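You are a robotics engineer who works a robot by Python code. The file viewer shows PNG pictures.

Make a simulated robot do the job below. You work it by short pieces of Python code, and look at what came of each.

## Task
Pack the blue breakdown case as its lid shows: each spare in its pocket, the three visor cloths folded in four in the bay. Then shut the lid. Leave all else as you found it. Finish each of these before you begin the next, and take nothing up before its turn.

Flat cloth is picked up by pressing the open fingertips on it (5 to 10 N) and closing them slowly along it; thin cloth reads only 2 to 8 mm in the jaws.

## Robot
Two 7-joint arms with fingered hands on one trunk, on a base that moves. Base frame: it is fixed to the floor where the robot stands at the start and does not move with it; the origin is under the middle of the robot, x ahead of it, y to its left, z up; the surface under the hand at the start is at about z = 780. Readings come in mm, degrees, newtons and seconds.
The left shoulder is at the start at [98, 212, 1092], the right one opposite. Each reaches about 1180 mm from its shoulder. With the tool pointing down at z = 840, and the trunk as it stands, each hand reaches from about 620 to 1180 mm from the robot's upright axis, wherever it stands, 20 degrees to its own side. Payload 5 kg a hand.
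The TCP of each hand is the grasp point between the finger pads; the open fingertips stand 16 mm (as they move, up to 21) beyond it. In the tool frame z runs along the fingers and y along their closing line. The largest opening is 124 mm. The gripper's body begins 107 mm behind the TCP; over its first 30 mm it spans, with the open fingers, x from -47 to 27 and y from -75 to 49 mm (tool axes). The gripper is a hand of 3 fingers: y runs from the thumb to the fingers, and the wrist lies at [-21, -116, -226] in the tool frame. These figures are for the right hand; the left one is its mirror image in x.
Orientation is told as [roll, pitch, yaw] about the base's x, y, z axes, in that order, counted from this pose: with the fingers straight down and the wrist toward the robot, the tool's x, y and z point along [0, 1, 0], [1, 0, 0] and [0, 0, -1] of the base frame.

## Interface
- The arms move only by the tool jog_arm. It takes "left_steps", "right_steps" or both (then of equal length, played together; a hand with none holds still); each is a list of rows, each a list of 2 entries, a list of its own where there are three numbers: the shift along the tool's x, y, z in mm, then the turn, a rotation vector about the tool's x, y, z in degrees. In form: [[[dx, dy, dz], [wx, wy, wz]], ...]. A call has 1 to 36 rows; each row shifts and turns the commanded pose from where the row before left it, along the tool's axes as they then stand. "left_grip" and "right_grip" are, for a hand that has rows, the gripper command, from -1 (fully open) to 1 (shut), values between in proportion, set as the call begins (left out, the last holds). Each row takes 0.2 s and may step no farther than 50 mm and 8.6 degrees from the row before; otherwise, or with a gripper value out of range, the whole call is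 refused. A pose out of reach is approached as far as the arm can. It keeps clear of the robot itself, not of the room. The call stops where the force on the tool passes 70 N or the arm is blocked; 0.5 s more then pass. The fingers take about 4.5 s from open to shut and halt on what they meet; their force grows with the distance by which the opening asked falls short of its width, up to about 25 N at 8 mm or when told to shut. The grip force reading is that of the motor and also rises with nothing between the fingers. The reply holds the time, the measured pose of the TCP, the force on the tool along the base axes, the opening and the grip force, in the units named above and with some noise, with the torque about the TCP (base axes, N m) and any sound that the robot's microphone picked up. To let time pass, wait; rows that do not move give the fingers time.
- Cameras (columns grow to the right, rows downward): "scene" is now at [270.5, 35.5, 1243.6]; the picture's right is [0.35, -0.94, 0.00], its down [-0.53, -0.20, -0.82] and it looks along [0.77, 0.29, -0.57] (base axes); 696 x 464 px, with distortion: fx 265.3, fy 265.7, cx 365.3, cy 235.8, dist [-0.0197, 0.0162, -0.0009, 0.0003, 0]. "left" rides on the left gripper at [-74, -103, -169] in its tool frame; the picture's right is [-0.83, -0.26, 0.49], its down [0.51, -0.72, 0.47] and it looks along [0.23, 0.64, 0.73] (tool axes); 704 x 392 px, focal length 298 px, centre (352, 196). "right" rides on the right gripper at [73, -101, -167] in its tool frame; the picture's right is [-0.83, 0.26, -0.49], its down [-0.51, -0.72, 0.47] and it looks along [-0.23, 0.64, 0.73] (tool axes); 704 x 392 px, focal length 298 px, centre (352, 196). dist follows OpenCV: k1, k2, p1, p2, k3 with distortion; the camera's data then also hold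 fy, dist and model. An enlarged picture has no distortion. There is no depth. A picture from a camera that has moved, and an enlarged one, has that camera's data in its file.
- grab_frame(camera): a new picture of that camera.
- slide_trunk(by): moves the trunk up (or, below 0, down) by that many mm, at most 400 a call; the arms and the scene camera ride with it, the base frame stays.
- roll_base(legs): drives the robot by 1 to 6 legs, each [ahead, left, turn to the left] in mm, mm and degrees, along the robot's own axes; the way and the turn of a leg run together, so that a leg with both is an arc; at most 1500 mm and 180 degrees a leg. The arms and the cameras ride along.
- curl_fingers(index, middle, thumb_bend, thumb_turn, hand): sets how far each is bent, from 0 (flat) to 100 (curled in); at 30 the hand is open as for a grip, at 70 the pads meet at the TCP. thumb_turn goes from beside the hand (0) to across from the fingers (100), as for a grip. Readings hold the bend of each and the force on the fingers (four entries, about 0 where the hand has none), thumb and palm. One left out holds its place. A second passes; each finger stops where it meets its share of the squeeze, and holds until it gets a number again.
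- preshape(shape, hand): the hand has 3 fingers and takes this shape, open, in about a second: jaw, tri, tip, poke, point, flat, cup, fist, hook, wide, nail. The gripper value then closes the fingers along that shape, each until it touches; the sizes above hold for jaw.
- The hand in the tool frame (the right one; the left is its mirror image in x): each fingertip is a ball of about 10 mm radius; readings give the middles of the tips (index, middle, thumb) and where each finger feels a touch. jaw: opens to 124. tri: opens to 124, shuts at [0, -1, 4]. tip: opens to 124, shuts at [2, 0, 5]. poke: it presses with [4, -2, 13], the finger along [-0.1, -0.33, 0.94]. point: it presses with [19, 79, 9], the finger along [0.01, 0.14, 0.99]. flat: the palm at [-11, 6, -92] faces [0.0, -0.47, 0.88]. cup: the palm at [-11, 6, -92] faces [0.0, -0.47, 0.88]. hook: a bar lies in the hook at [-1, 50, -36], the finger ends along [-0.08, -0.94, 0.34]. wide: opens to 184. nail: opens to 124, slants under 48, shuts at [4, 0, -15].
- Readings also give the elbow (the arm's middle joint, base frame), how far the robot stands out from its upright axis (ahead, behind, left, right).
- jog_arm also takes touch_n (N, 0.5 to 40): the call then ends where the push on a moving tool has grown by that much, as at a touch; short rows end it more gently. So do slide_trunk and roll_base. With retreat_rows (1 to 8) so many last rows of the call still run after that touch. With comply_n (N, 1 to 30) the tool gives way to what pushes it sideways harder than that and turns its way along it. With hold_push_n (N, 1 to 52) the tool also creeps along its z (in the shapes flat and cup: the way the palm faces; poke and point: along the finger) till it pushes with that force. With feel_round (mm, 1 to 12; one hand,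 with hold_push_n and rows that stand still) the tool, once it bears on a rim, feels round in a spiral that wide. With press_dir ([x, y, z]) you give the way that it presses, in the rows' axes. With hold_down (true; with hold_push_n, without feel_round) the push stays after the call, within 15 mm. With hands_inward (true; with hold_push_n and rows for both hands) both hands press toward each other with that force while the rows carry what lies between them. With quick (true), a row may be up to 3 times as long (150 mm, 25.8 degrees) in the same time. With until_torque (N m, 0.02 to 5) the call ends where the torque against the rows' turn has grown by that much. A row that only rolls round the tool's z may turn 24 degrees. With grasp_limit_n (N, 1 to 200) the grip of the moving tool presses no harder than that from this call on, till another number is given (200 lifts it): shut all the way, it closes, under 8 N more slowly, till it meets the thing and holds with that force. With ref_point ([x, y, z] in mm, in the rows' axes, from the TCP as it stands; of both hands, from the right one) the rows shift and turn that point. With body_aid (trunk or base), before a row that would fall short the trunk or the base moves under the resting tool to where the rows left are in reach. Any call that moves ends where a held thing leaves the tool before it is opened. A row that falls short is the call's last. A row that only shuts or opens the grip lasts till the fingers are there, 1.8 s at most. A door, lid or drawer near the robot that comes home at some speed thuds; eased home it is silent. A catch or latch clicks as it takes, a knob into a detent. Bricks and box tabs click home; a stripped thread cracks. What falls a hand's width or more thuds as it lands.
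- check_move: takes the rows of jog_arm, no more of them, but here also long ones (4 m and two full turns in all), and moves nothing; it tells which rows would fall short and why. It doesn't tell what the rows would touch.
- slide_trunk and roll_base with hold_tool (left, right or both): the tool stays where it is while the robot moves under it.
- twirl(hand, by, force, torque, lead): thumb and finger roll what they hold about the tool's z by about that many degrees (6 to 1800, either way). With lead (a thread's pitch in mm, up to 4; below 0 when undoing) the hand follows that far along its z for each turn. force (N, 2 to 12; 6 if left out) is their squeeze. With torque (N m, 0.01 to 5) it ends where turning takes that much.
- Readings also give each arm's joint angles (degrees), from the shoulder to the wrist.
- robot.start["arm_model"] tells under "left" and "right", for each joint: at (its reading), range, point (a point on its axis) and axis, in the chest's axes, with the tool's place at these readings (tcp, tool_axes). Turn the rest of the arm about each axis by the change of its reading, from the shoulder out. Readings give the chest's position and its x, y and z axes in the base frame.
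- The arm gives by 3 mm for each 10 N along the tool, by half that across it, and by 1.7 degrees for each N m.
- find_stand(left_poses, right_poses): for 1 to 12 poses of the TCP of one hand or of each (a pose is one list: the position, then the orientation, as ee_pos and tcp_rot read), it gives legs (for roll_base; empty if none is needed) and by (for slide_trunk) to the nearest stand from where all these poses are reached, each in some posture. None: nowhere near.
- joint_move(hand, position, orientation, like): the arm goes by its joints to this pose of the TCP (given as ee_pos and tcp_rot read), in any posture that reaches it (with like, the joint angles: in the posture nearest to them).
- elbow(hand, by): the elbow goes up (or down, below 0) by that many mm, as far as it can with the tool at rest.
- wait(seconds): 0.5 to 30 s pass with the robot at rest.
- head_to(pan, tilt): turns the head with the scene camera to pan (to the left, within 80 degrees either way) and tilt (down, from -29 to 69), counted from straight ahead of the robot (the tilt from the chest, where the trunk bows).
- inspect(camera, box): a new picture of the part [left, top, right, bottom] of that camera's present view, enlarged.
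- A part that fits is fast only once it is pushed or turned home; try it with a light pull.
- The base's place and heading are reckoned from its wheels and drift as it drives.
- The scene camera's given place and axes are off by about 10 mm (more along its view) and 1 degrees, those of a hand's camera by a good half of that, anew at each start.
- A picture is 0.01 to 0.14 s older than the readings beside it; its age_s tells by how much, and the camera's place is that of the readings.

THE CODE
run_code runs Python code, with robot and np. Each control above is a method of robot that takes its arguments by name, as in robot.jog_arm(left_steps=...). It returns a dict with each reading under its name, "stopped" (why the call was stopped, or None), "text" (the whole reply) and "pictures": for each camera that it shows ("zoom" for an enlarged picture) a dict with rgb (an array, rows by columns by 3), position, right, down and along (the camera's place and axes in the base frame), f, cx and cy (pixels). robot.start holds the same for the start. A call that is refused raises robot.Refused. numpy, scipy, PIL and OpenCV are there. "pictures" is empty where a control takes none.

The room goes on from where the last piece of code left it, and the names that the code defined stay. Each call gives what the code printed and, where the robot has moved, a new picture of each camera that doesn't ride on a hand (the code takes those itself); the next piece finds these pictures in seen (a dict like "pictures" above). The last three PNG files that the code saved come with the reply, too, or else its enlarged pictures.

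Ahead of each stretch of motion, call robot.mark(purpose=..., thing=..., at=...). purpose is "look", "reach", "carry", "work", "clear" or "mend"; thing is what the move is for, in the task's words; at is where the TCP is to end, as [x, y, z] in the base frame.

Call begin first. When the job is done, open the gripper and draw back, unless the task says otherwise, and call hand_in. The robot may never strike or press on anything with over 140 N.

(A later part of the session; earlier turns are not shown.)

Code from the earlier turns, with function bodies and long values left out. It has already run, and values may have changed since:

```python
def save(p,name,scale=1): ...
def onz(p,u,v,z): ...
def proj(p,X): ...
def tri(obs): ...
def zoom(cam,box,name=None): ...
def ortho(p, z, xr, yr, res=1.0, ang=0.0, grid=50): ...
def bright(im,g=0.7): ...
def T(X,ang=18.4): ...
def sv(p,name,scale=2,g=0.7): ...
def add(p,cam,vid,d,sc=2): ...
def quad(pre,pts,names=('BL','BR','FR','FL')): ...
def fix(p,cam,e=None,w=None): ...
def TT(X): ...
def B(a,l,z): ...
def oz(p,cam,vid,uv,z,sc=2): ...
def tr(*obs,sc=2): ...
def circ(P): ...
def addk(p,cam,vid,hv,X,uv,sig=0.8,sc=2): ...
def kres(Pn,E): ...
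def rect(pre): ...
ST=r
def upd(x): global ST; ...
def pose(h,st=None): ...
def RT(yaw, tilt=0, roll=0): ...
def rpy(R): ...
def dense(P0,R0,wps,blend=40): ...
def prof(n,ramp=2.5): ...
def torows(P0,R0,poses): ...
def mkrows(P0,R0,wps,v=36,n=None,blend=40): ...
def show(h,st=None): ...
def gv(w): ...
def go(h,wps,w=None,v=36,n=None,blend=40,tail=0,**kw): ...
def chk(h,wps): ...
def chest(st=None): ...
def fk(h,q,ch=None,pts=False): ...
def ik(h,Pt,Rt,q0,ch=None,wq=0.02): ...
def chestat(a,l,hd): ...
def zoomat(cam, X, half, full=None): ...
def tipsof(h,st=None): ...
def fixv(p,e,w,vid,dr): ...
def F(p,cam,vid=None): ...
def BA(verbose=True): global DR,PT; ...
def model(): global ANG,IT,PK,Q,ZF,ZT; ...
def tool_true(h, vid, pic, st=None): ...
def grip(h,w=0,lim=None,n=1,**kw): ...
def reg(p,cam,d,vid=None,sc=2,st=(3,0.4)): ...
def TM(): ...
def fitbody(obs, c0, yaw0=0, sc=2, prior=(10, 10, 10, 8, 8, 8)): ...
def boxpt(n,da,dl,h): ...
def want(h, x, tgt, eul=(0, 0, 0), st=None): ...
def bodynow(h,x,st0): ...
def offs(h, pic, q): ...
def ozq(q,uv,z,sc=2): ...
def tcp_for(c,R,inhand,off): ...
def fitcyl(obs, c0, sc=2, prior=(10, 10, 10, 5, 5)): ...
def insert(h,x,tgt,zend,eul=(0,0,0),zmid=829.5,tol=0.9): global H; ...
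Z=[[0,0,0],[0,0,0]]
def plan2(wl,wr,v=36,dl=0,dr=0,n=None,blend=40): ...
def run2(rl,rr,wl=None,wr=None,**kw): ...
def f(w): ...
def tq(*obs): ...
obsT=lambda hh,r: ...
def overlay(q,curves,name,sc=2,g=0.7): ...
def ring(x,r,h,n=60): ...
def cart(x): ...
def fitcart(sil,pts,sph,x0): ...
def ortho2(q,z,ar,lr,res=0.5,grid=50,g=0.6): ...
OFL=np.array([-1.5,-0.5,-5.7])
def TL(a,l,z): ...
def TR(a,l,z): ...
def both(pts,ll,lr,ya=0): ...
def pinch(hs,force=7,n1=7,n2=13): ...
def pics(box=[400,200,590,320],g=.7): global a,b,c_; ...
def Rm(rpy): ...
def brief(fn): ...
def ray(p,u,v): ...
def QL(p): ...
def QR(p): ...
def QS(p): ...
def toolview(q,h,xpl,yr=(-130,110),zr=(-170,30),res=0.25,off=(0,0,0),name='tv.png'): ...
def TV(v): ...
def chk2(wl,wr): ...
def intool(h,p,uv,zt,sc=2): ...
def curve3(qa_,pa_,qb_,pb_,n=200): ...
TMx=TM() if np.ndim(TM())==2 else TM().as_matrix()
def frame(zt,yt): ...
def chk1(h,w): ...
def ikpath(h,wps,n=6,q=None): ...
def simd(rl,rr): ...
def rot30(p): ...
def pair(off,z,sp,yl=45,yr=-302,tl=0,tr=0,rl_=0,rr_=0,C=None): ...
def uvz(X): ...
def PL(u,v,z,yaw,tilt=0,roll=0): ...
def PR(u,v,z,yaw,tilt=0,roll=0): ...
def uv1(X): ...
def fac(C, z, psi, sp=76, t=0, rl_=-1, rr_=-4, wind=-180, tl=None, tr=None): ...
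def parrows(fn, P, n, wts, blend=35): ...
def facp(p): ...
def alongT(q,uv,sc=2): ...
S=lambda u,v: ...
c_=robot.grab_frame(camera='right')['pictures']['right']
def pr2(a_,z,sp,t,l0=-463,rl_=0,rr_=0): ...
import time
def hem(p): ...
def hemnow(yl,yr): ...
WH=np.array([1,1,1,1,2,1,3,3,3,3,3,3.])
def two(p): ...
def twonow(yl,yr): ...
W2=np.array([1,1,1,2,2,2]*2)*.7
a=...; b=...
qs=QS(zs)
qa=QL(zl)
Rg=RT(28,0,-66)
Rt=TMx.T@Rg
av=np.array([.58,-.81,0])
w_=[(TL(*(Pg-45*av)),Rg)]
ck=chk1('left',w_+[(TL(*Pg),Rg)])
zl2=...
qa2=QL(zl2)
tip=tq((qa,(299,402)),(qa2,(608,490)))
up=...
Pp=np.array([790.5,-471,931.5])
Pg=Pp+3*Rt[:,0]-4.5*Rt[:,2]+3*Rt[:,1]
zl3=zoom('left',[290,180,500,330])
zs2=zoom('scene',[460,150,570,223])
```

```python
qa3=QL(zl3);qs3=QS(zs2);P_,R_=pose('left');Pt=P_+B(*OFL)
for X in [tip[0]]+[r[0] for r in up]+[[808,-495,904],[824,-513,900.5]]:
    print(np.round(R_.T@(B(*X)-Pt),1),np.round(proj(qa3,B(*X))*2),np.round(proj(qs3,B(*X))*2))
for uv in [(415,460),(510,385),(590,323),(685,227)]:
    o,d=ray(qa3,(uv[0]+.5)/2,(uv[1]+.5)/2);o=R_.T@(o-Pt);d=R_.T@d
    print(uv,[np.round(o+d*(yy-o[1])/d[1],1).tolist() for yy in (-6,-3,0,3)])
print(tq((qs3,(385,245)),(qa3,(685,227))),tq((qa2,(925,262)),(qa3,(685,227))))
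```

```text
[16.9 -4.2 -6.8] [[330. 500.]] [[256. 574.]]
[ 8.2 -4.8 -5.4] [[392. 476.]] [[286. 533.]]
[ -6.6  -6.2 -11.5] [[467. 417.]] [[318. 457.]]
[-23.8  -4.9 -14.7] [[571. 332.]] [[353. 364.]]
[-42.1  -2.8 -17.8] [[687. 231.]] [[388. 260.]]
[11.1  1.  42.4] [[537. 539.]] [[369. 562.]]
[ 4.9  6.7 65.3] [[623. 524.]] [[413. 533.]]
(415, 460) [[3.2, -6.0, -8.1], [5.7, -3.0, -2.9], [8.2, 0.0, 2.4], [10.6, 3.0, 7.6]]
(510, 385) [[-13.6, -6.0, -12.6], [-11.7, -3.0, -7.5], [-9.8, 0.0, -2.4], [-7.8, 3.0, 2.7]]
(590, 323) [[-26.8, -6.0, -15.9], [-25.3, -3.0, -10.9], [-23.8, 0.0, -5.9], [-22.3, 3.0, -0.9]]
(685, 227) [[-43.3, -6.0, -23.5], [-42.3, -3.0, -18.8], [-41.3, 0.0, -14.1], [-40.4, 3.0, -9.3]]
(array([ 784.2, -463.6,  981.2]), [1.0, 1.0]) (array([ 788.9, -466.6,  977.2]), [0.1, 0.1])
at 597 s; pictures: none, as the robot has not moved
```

```python
robot.mark(purpose='work',thing='pinch the second corner of the grey visor cloth',at=(P_+R_@np.array([1,0,3.5])).tolist())
x=upd(robot.jog_arm(left_steps=[[[.5,0,2],[0,0,0]],[[.5,0,1.5],[0,0,0]]]+[Z]*7,left_grip=1,grasp_limit_n=200));show('left');print(ST['left_fingertips'])
zl=zoom('left',[290,180,500,330]);sv(zl,'a.png',2,.5)
print(np.round(hemnow((28,0,-66),(-172,-28,0)),1))
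for rr0 in (-30,-42):
    Ph=[hemnow((28,0,-66),(-172,-28,0)),[745,-480,1040,85,-45,184,15,5,-40,-176,-27,rr0/2],[690,-470,1045,90,0,188,0,10,0,-180,-25,rr0]]
    rl,rr=parrows(hem,Ph,22,WH,50)
    x=robot.check_move(left_steps=rl,right_steps=rr);print(simd(rl,rr)[::3],[l for l in x['text'].split('\n') if 'fingertips' not in l])
```

```text
left t 599.2 T [ 793.5 -467.4  934.4] rpy [-66.2   0.   28. ] w 0.0 gf 24.3 F [1.1, 0.2, 0.8] stop None chest z 1103.3
[[-10.3, 3.9, 4.9], [15.1, 3.2, 4.2], [2.3, -8.3, 3.6]]
[ 779.7 -486.3 1021.9   56.2  -76.7  191.6   28.     0.   -66.  -172.   -28.     0. ]
[(191, 326), (189, 320), (186, 321), (185, 324), (185, 323), (186, 320), (187, 317), (188, 316)] ['every row is in reach']
[(191, 326), (189, 322), (186, 328), (185, 335), (185, 338), (186, 339), (187, 341), (188, 342)] ['every row is in reach']
at 600 s; pictures: scene, a.png
```

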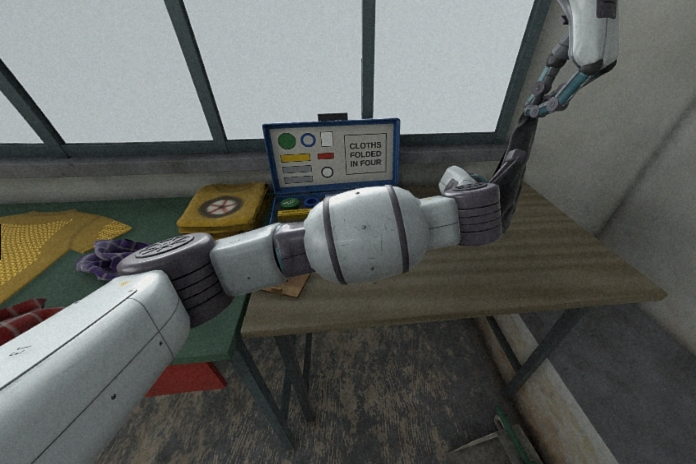

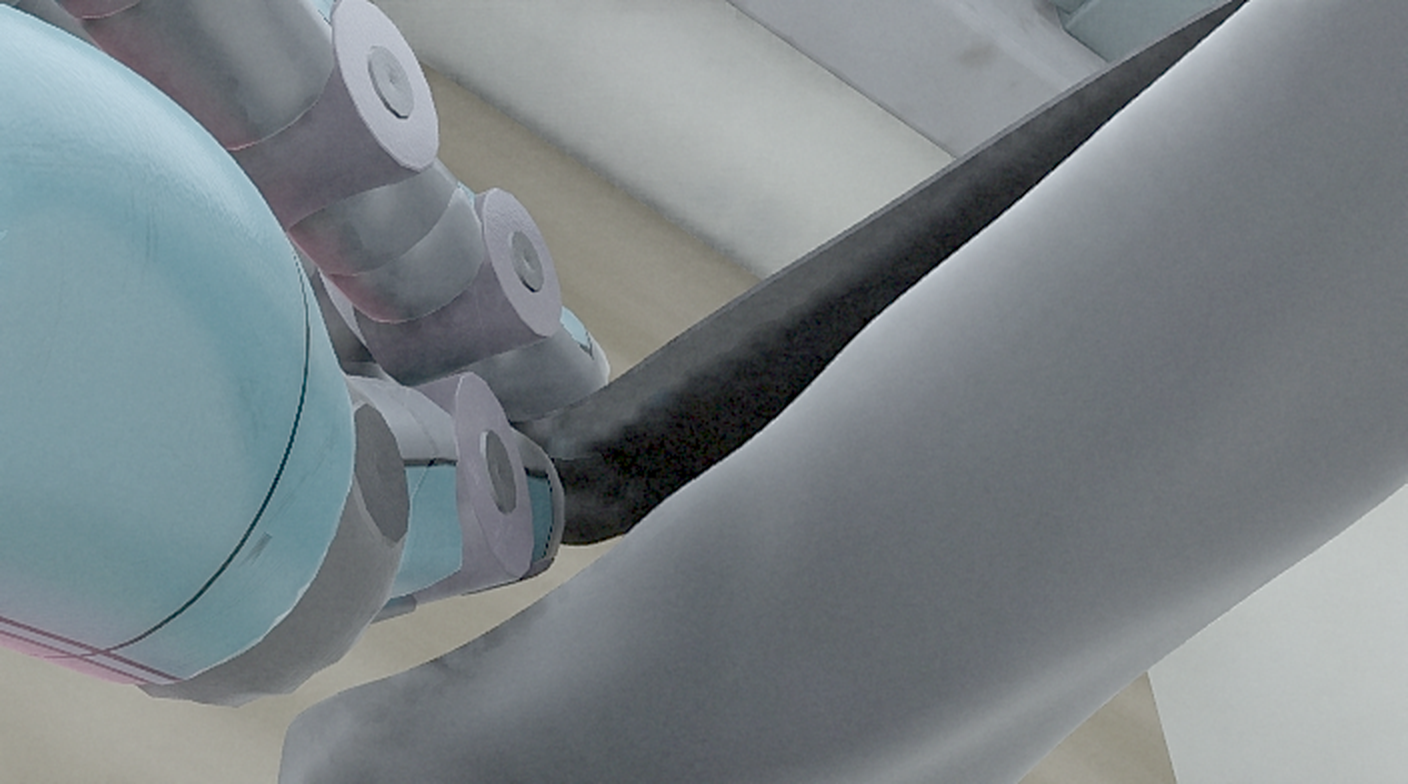

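```python
Ph=[hemnow((28,0,-66),(-172,-28,0)),[735,-480,1040,85,-45,183,15,5,-40,-176,-27,-18],[660,-468,1042,90,0,186,0,10,0,-180,-25,-36]]
rl,rr=parrows(hem,Ph,22,WH,50)
x=robot.check_move(left_steps=rl,right_steps=rr);print([l for l in x['text'].split('\n') if 'fingertips' not in l])
if 'every row' in x['text']:
    robot.mark(purpose='work',thing='spread the grey visor cloth by two corners',at=hem(Ph[-1])[0][0].tolist())
    x=run2(rl+[Z],rr+[Z])
    time.sleep(2.5)
    pics([410,110,650,310],.5);print(ST['left_joint angles'],ST['right_joint angles'])
```

```text
['every row is in reach']
left t 605.4 T [ 662.3 -373.8 1047.9] rpy [-0.  -9.9 -0.1] w 0.0 gf 24.6 F [0.8, -0.2, -0.5] stop None chest z 1102.3
right t 605.4 T [ 659.4 -563.9 1041.3] rpy [ -35.6   25.2 -180.1] w 0.0 gf 25.5 F [0.4, 1.6, -1.2] stop None chest z 1102.3
[141.9, 8.9, -86.2, 104.2, 60.2, -99.7, 96.3] [141.6, 63.5, -90.6, 84.3, -50.7, 109.2, 7.2]
at 610 s; pictures: scene, a.png, c.png, b.png
```

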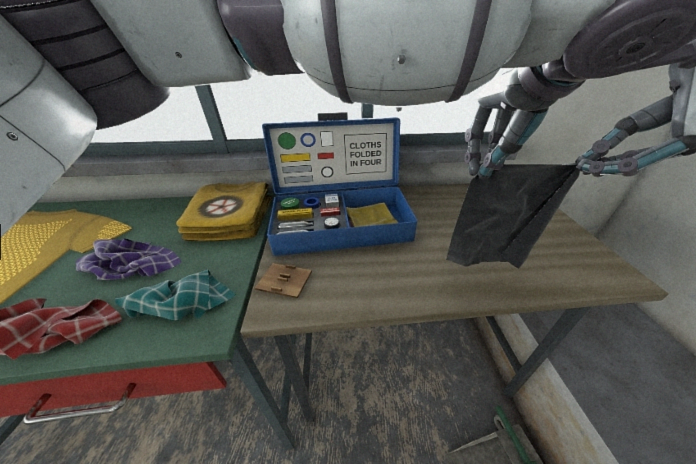

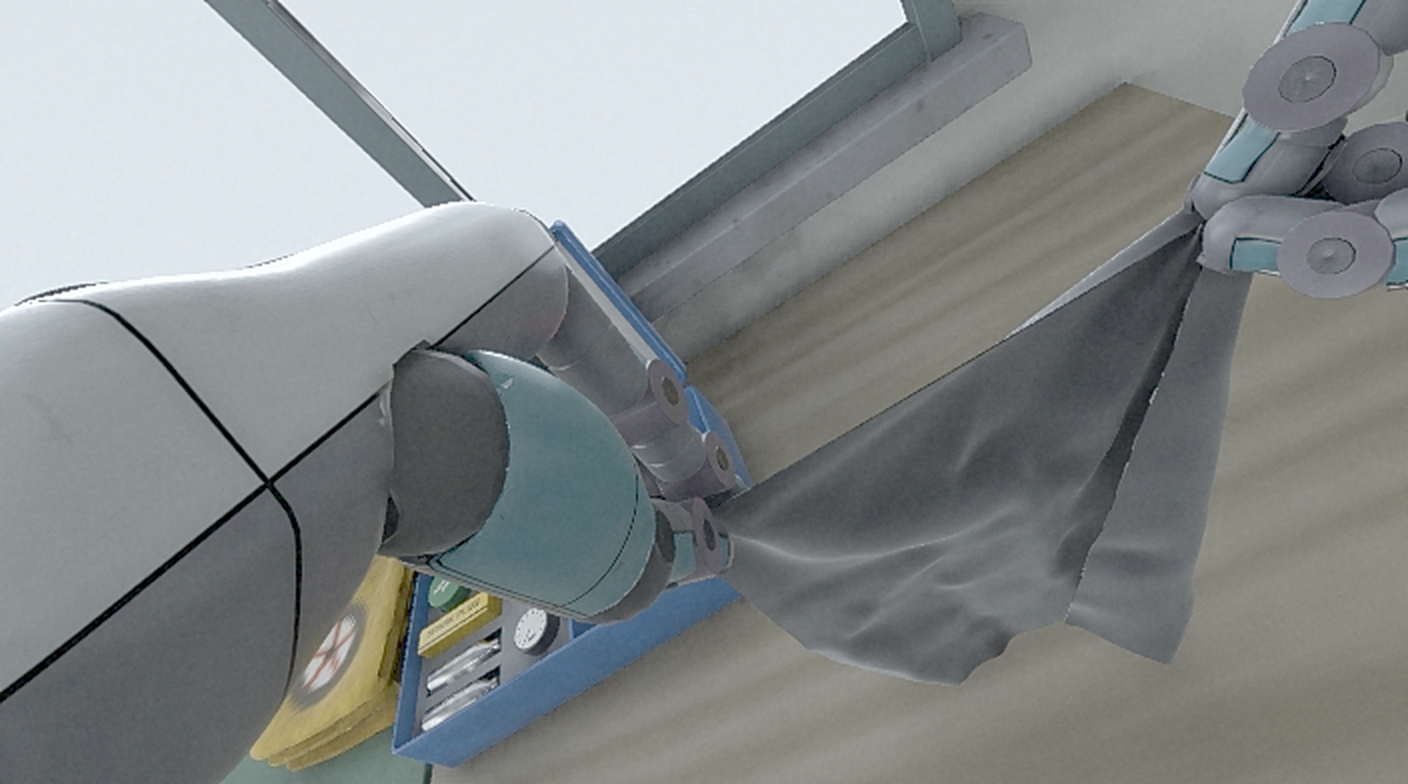

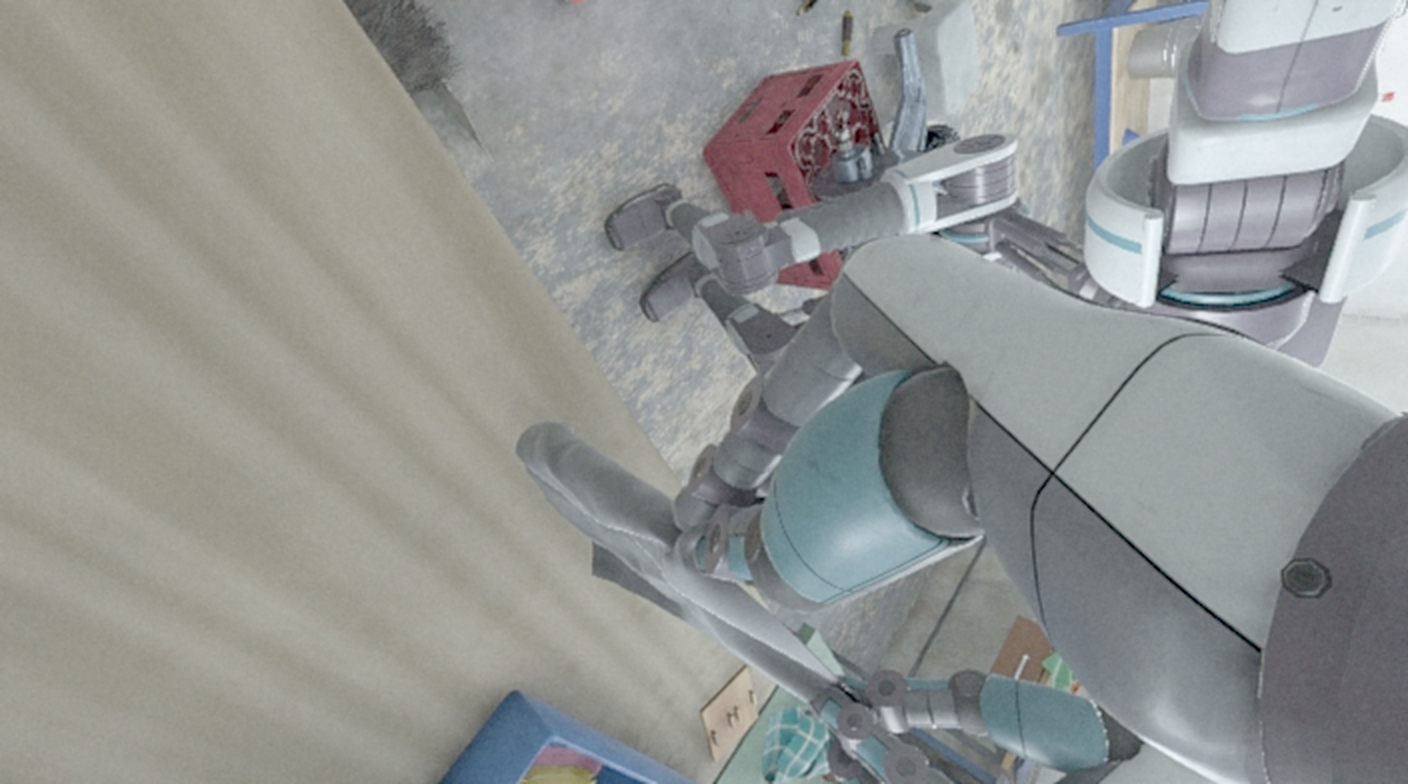

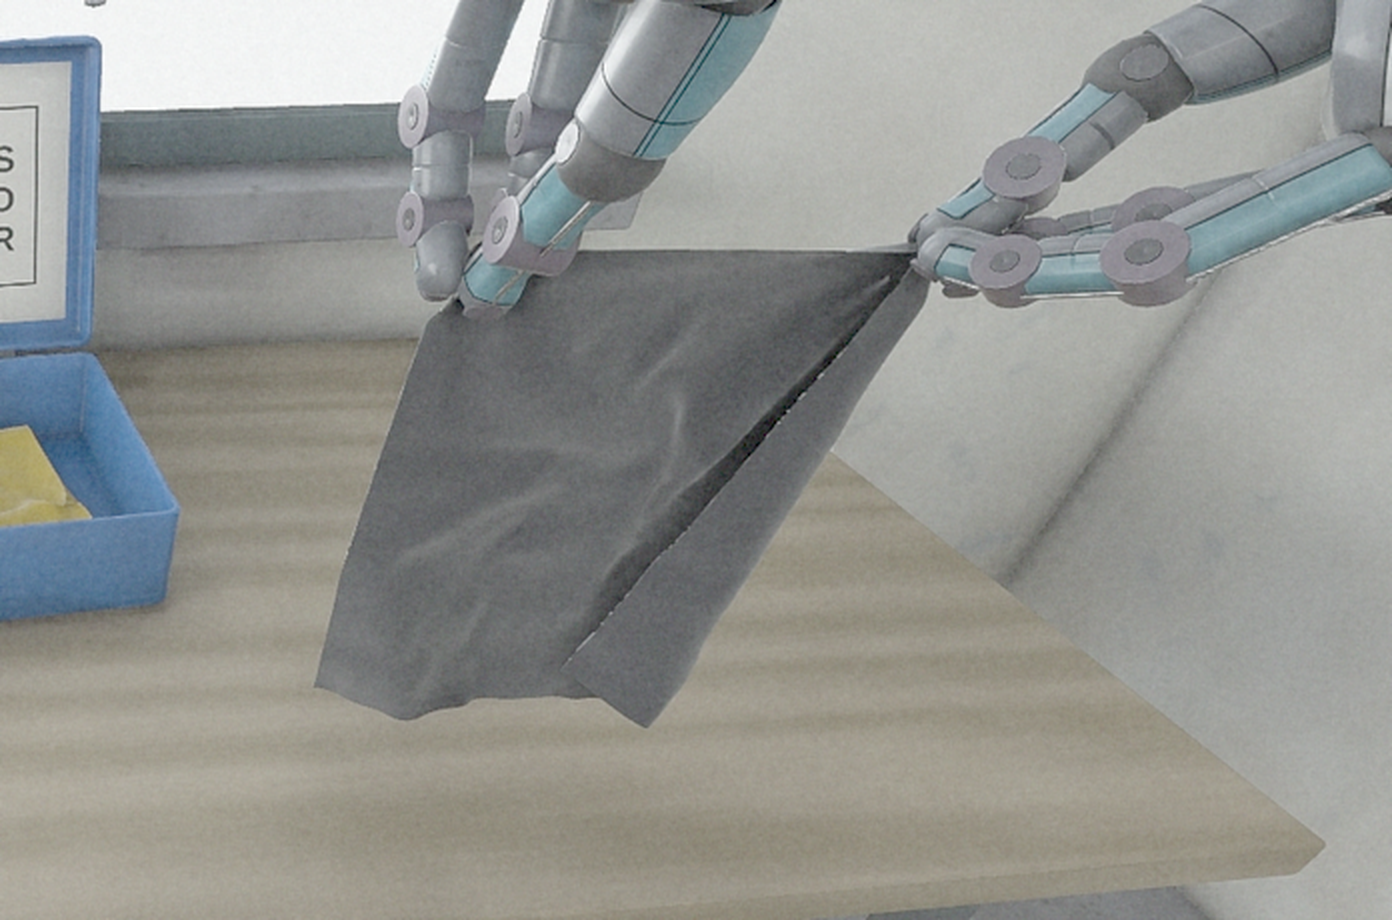

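```python
Ph=[hemnow((0,10,0),(-180,-25,-36)),[660,-468,1040,90,0,184,0,10,-3,-135,-27,-15],[660,-468,1040,90,0,184,0,10,-5,-90,-27,0],[660,-468,1040,90,0,188,0,10,-6,-45,-15,8],[660,-468,1040,90,0,192,0,8,-6,0,5,10]]
rl,rr=parrows(hem,Ph,34,WH,40)
x=robot.check_move(left_steps=rl,right_steps=rr);print(simd(rl,rr)[::2],max(np.linalg.norm(r[1]) for r in rl+rr),[l for l in x['text'].split('\n') if 'fingertips' not in l])
ikpath('right',[hem(p)[1] for p in Ph[1:]]);
```

```text
[(187, 329), (187, 325), (186, 318), (185, 308), (184, 296), (184, 283), (184, 268), (184, 252), (184, 235), (185, 215), (186, 192), (187, 167), (188, 141), (189, 113), (190, 90), (191, 84), (192, 94)] 6.135630774419204 ['every row is in reach']
   [ 152.   59. -103.   90.  -68.  114.  -25.] 0.0
   [ 153.   63. -101.   99.  -84.  106.  -61.] 0.0
   [153.  69. -99. 108. -96.  91. -99.] 0.0
   [ 150.   79.  -97.  113.  -93.   63. -146.] 0.0
at 613 s; pictures: scene
```

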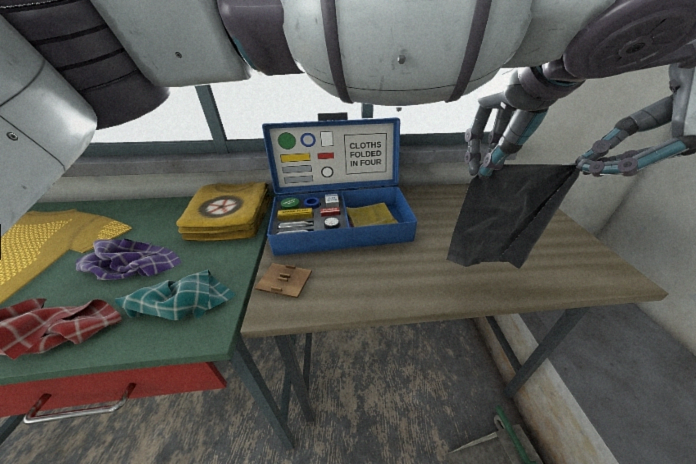

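```python
Ph[-1]=[660,-468,1040,90,0,191,0,8,-5,-15,0,10]
rl,rr=parrows(hem,Ph,28,WH,40)
x=robot.check_move(left_steps=rl,right_steps=rr);print(max(np.linalg.norm(r[1]) for r in rl+rr),[l for l in x['text'].split('\n') if 'fingertips' not in l])
if 'every row' in x['text']:
    robot.mark(purpose='work',thing='untwist the hem of the grey visor cloth',at=hem(Ph[-1])[1][0].tolist())
    x=run2(rl,rr)
    time.sleep(2.5)
    pics([410,110,650,310],.5);print(ST['left_joint angles'],ST['right_joint angles'])
```

```text
6.918041196755047 ['every row is in reach']
left t 622.7 T [ 661.  -372.1 1045.4] rpy [-5.3 -8.2  0. ] w 0.0 gf 25.2 F [0.5, 2.6, -0.2] stop None chest z 1103.0
right t 622.7 T [ 659.1 -565.4 1039.9] rpy [ 10.2   0.1 -15. ] w 0.0 gf 25.7 F [0.3, 0.7, -0.9] stop None chest z 1103.0
[139.6, 11.4, -84.2, 106.2, 59.7, -96.9, 98.1] [148.1, 76.6, -93.9, 113.8, -99.7, 72.6, -127.8]
at 627 s; pictures: scene, a.png, c.png, b.png
```

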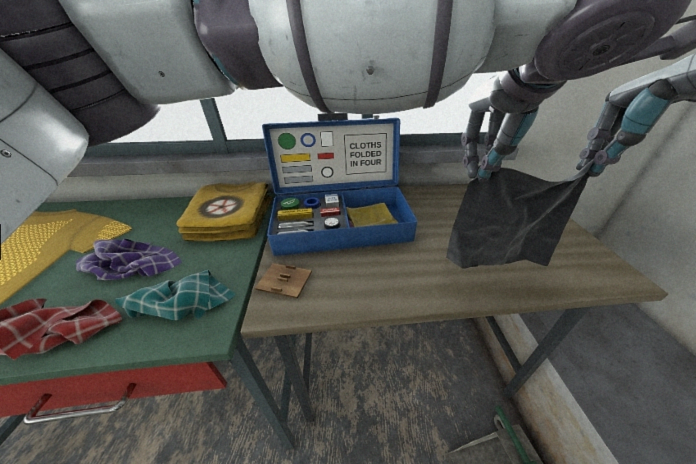

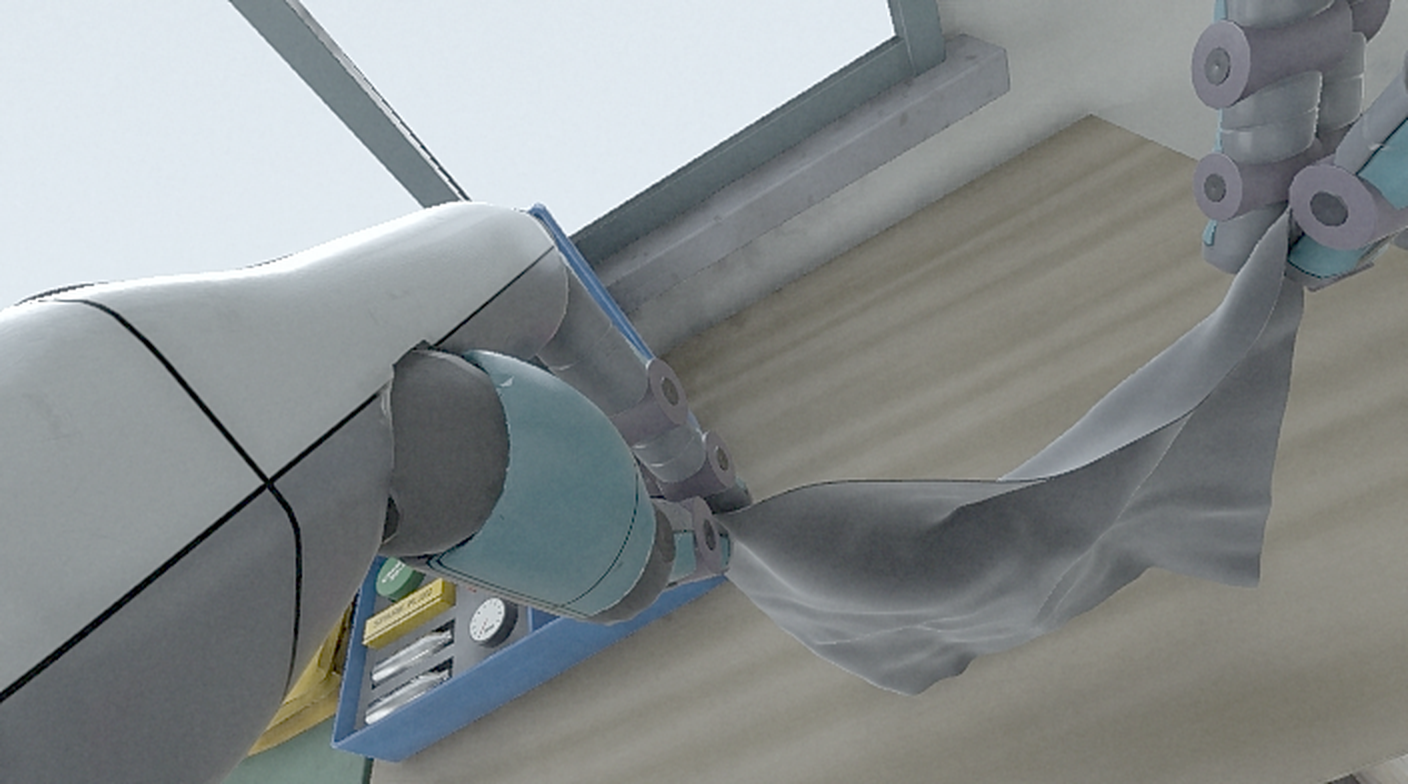

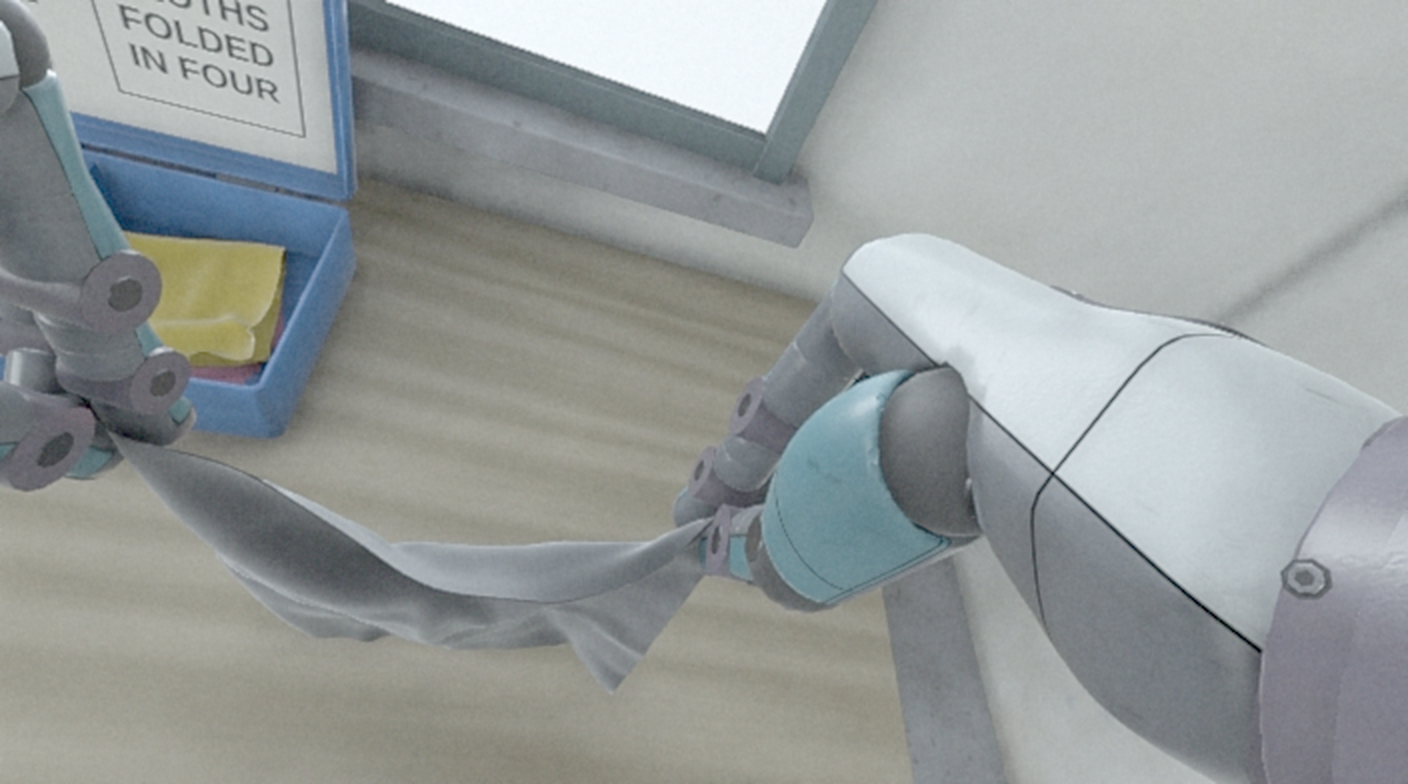

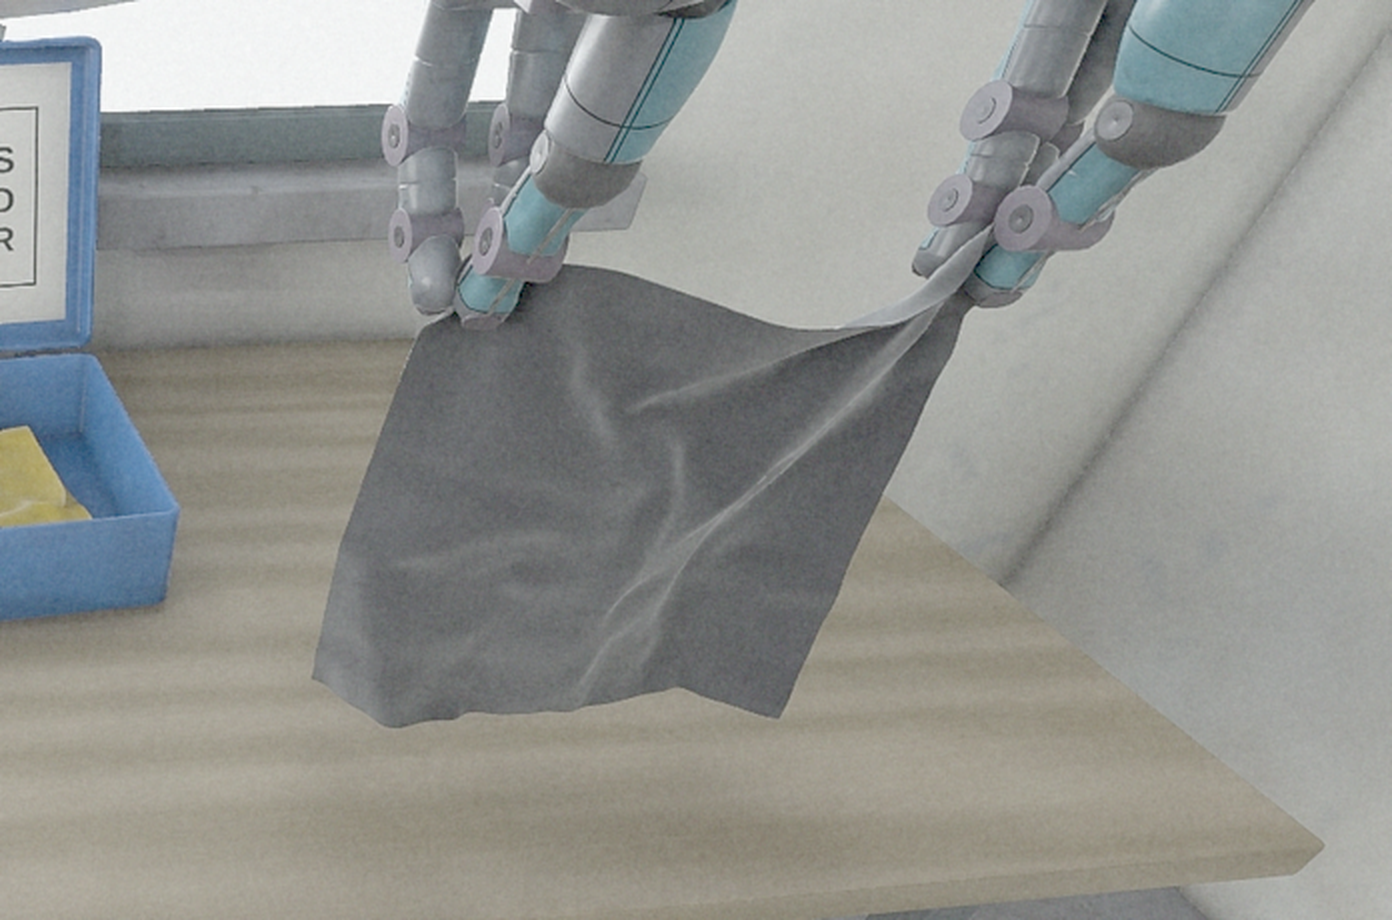

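```python
qs=QS(b);qa=QL(a);qc=QR(c_)
hs=curve3(qs,[(570,266),(640,280),(720,305),(790,328),(860,329),(915,310),(960,280),(985,232)],qa,[(722,513),(800,487),(880,480),(1000,481),(1080,470),(1170,425),(1240,350),(1270,280),(1290,215)])
for r in hs: print(r)
hc=curve3(qa,[(760,500),(820,484),(900,480),(1000,481),(1080,470),(1170,425),(1240,350),(1275,270)],qc,[(110,432),(200,458),(290,498),(380,560),(460,595),(550,602),(640,580),(680,552),(712,520)])
for r in hc: print(r)
for hh in (hs,hc):
    Pn=np.array([r[0] for r in hh]);print(np.linalg.norm(np.diff(Pn,axis=0),axis=1).sum(),np.linalg.norm(Pn[0]-Pn[-1]))
print('BR',tq((qs,(780,718)),(qa,(1258,585)),(qc,(614,692))),'BL',tq((qs,(313,677)),(qc,(312,636))))
```

```text
([650.0, -397.0, 1047.0], 0.1, [756.0, 502.0])
([646.0, -422.0, 1043.0], 0.0, [839.0, 484.0])
([635.0, -448.0, 1037.0], 0.0, [939.0, 480.0])
([627.0, -472.0, 1031.0], 0.1, [1037.0, 476.0])
([624.0, -496.0, 1031.0], 0.0, [1129.0, 446.0])
([624.0, -514.0, 1037.0], 0.1, [1194.0, 399.0])
([632.0, -534.0, 1044.0], 0.0, [1249.0, 328.0])
([615.0, -514.0, 1069.0], 0.0, [1246.0, 337.0])
([652.0, -398.0, 1045.0], 0.0, [179.0, 452.0])
([647.0, -417.0, 1045.0], 0.1, [247.0, 479.0])
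([640.0, -439.0, 1039.0], 0.1, [323.0, 521.0])
([631.0, -464.0, 1029.0], 0.1, [407.0, 572.0])
([630.0, -486.0, 1018.0], 0.0, [480.0, 597.0])
([737.0, -611.0, 810.0], 0.0, [673.0, 557.0])
([638.0, -538.0, 1027.0], 0.8, [639.0, 580.0])
([616.0, -518.0, 1085.0], 0.0, [614.0, 586.0])
182.5528310477781 124.08867796862049
676.3349816539619 131.51425778218876
BR (array([ 639.4, -575.6,  814.1]), [0.3, 1.9, 1.7]) BL (array([ 674.3, -376.2,  808.1]), [21.9, 21.9])
at 627 s; pictures: none, as the robot has not moved
```

```python
Ph=[hemnow((0,8,-5),(-15,0,10)),[650,-466,1034,90,0,205,0,8,-3,-8,2,6],[672,-466,1001,90,0,206,0,6,-2,-6,2,5],[788,-466,935,90,0,206,0,0,-1,-4,0,4],[908,-466,878,90,0,206,0,-5,0,-3,-5,3]]
rl,rr=parrows(hem,Ph,22,WH,25)
x=robot.check_move(left_steps=rl,right_steps=rr);print(simd(rl,rr)[::3],max(np.linalg.norm(r[0]) for r in rl+rr),[l for l in x['text'].split('\n') if 'fingertips' not in l])
if 'every row' in x['text']:
    robot.mark(purpose='work',thing='lay the lower half of the grey visor cloth flat for the first fold',at=hem(Ph[-1])[0][0].tolist())
    x=run2(rl,rr)
    pics([390,160,590,293],.5)
```

```text
[(192, 78), (205, 76), (206, 73), (206, 71), (206, 70), (206, 69), (206, 67), (206, 66)] 17.258132981293198 ['every row is in reach']
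left t 631.7 T [ 909.3 -361.2  882.8] rpy [0.3 5.  0. ] w 0.0 gf 24.9 F [1.1, 0.9, -0.3] stop None chest z 1103.3
right t 631.7 T [ 907.2 -570.4  877. ] rpy [ 3.1  4.8 -2.6] w 0.0 gf 25.1 F [0.0, 0.1, -0.6] stop None chest z 1103.3
at 634 s; pictures: scene, a.png, c.png, b.png
```

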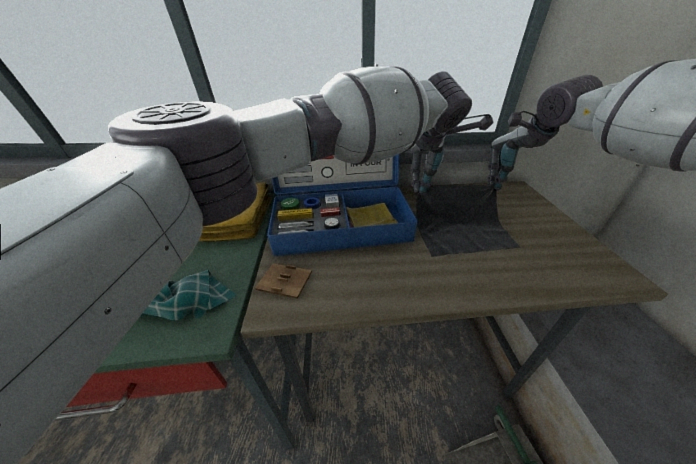

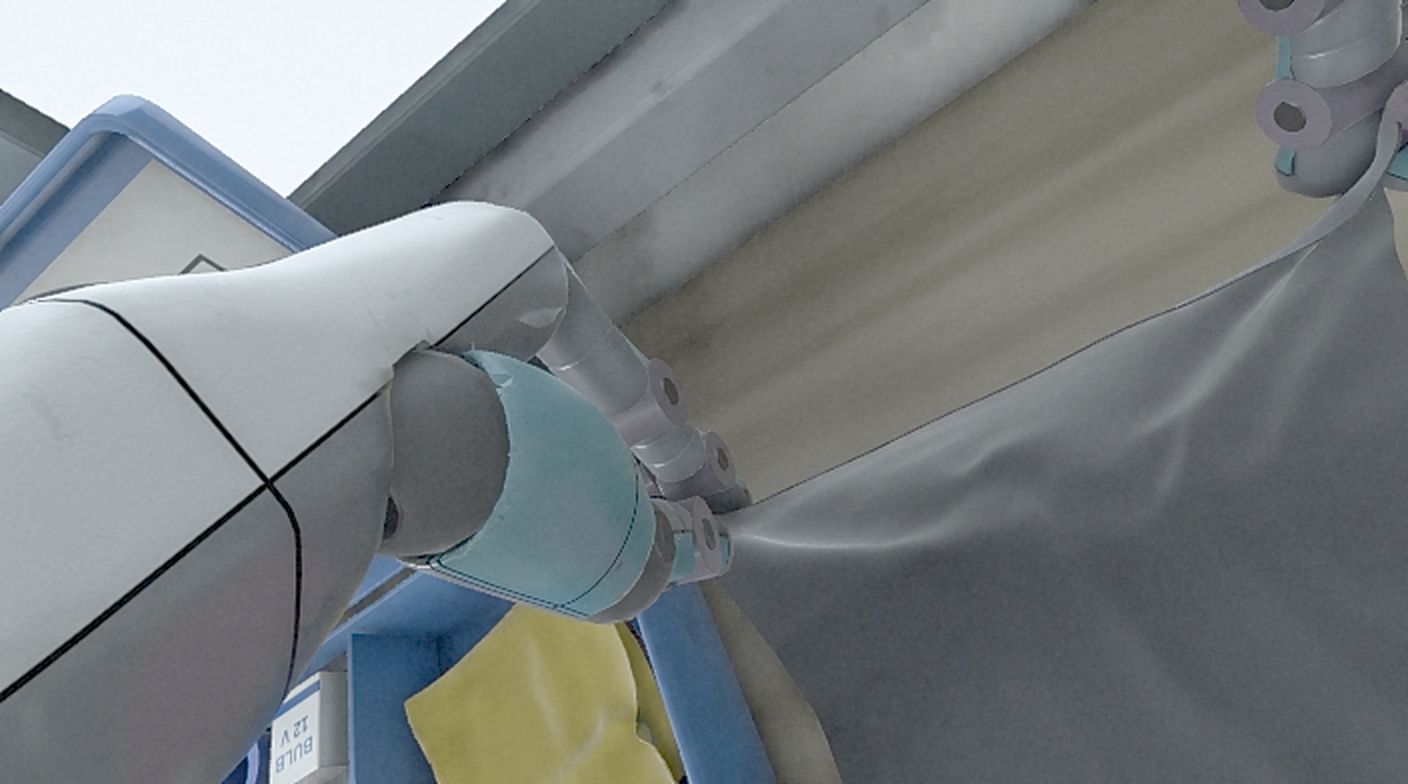

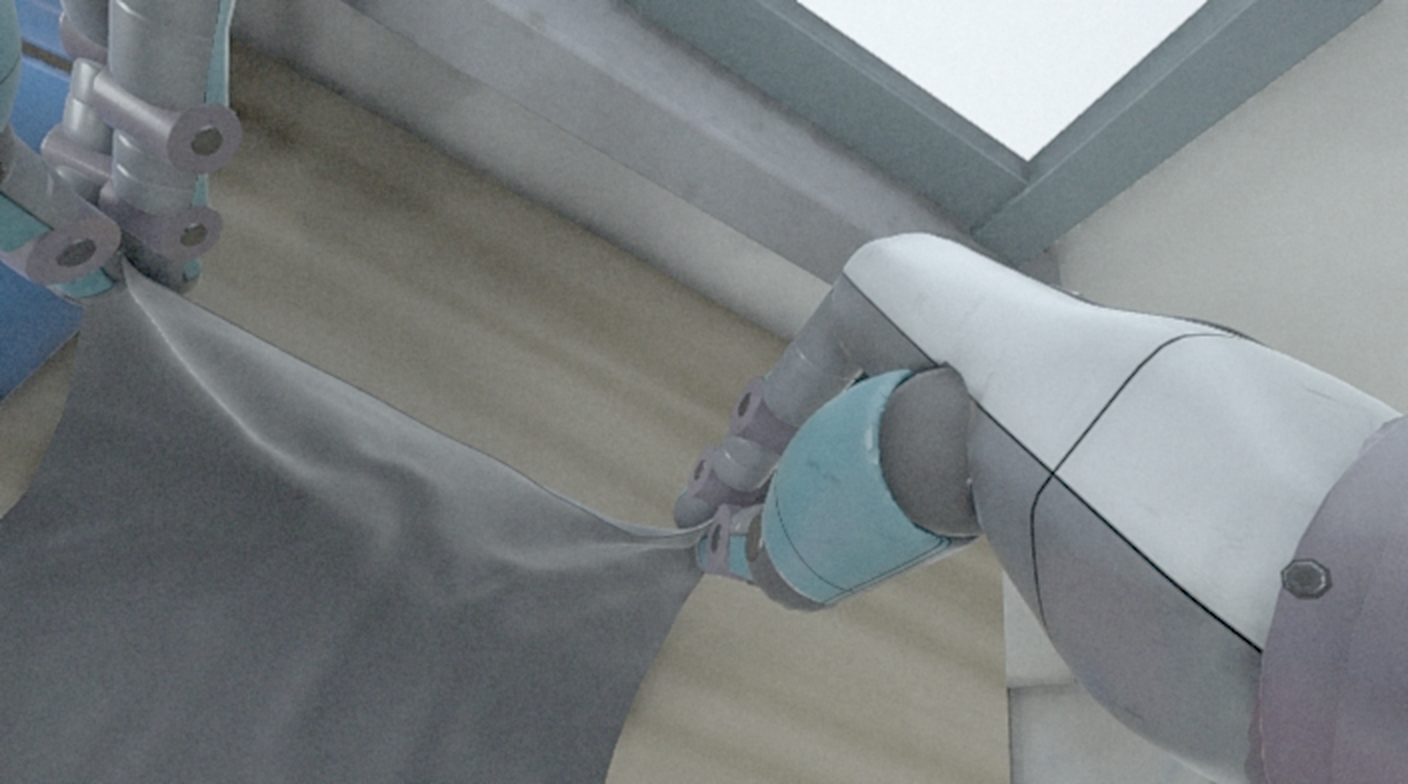

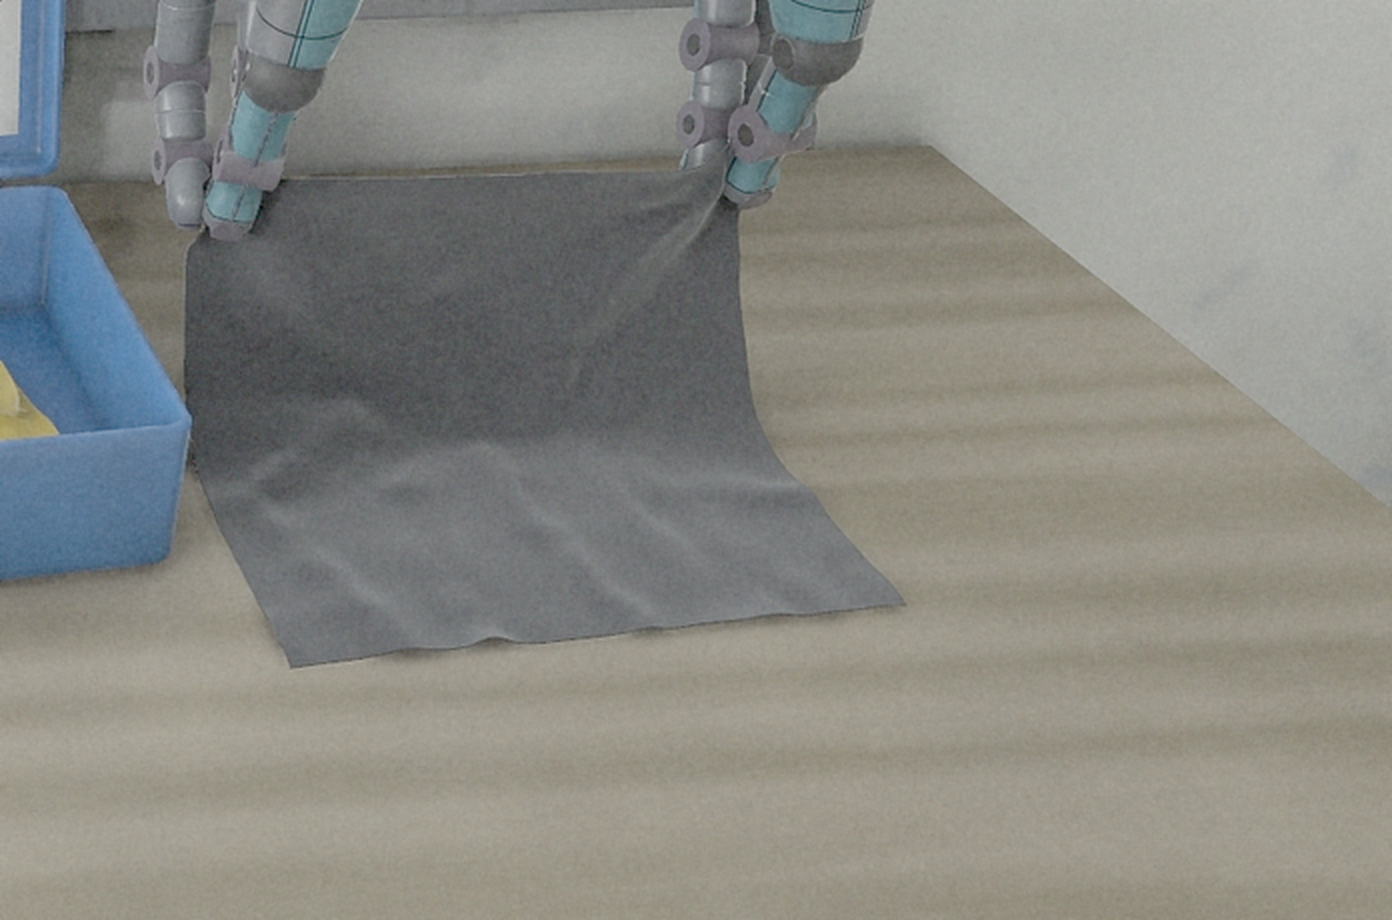

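```python
qs=QS(b)
for nm,uv in [('BL',(291,668)),('b2',(600,634)),('BR',(906,604)),('Ledge',(245,570)),('Ledge2',(200,475)),('Redge',(850,545)),('Redge2',(790,475))]: print(nm,ozq(qs,uv,781))
```

```text
BL [ 729.8 -345.   781. ]
b2 [ 736.4 -463.5  781. ]
BR [ 741.2 -584.9  781. ]
Ledge [ 785.3 -343.9  781. ]
Ledge2 [ 846.6 -342.4  781. ]
Redge [ 776.7 -582.9  781. ]
Redge2 [ 822.6 -582.9  781. ]
at 634 s; pictures: none, as the robot has not moved
```

```python
Pt2=[twonow((0,-5,0),(-3,-5,3)),
 [862,-362,888,1,5,-1, 865,-568,886,-2,5,3],
 [815,-361,872,1,14,-2, 820,-568,870,-1,14,4],
 [777,-361,838,2,21,-3, 782,-568,837,0,21,4],
 [754,-360,803,2,24,-3, 760,-568,804,0,24,4]]
rl,rr=parrows(two,Pt2,14,W2,20)
x=robot.check_move(left_steps=rl,right_steps=rr);print(simd(rl,rr)[::3],[l for l in x['text'].split('\n') if 'fingertips' not in l])
if 'every row' in x['text']:
    robot.mark(purpose='work',thing='first fold of the grey visor cloth',at=two(Pt2[-1])[0][0].tolist())
    x=run2(rl,rr)
    a=robot.grab_frame(camera='left')['pictures']['left'];sv(a,'a.png',2,.5)
    c_=robot.grab_frame(camera='right')['pictures']['right'];sv(c_,'c.png',2,.5)
```

```text
[(206, 67), (206, 68), (207, 75), (207, 78), (208, 79)] ['every row is in reach']
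left t 640.4 T [ 754.4 -360.3  809.8] rpy [ -2.7 -23.5   1.7] w 0.0 gf 24.3 F [0.7, 1.0, -0.5] stop None chest z 1104.2
right t 640.4 T [ 758.1 -571.2  804.8] rpy [  3.8 -23.9  -0.2] w 0.0 gf 25.1 F [0.7, 0.2, -0.4] stop None chest z 1104.2
at 641 s; pictures: scene, a.png, c.png
```

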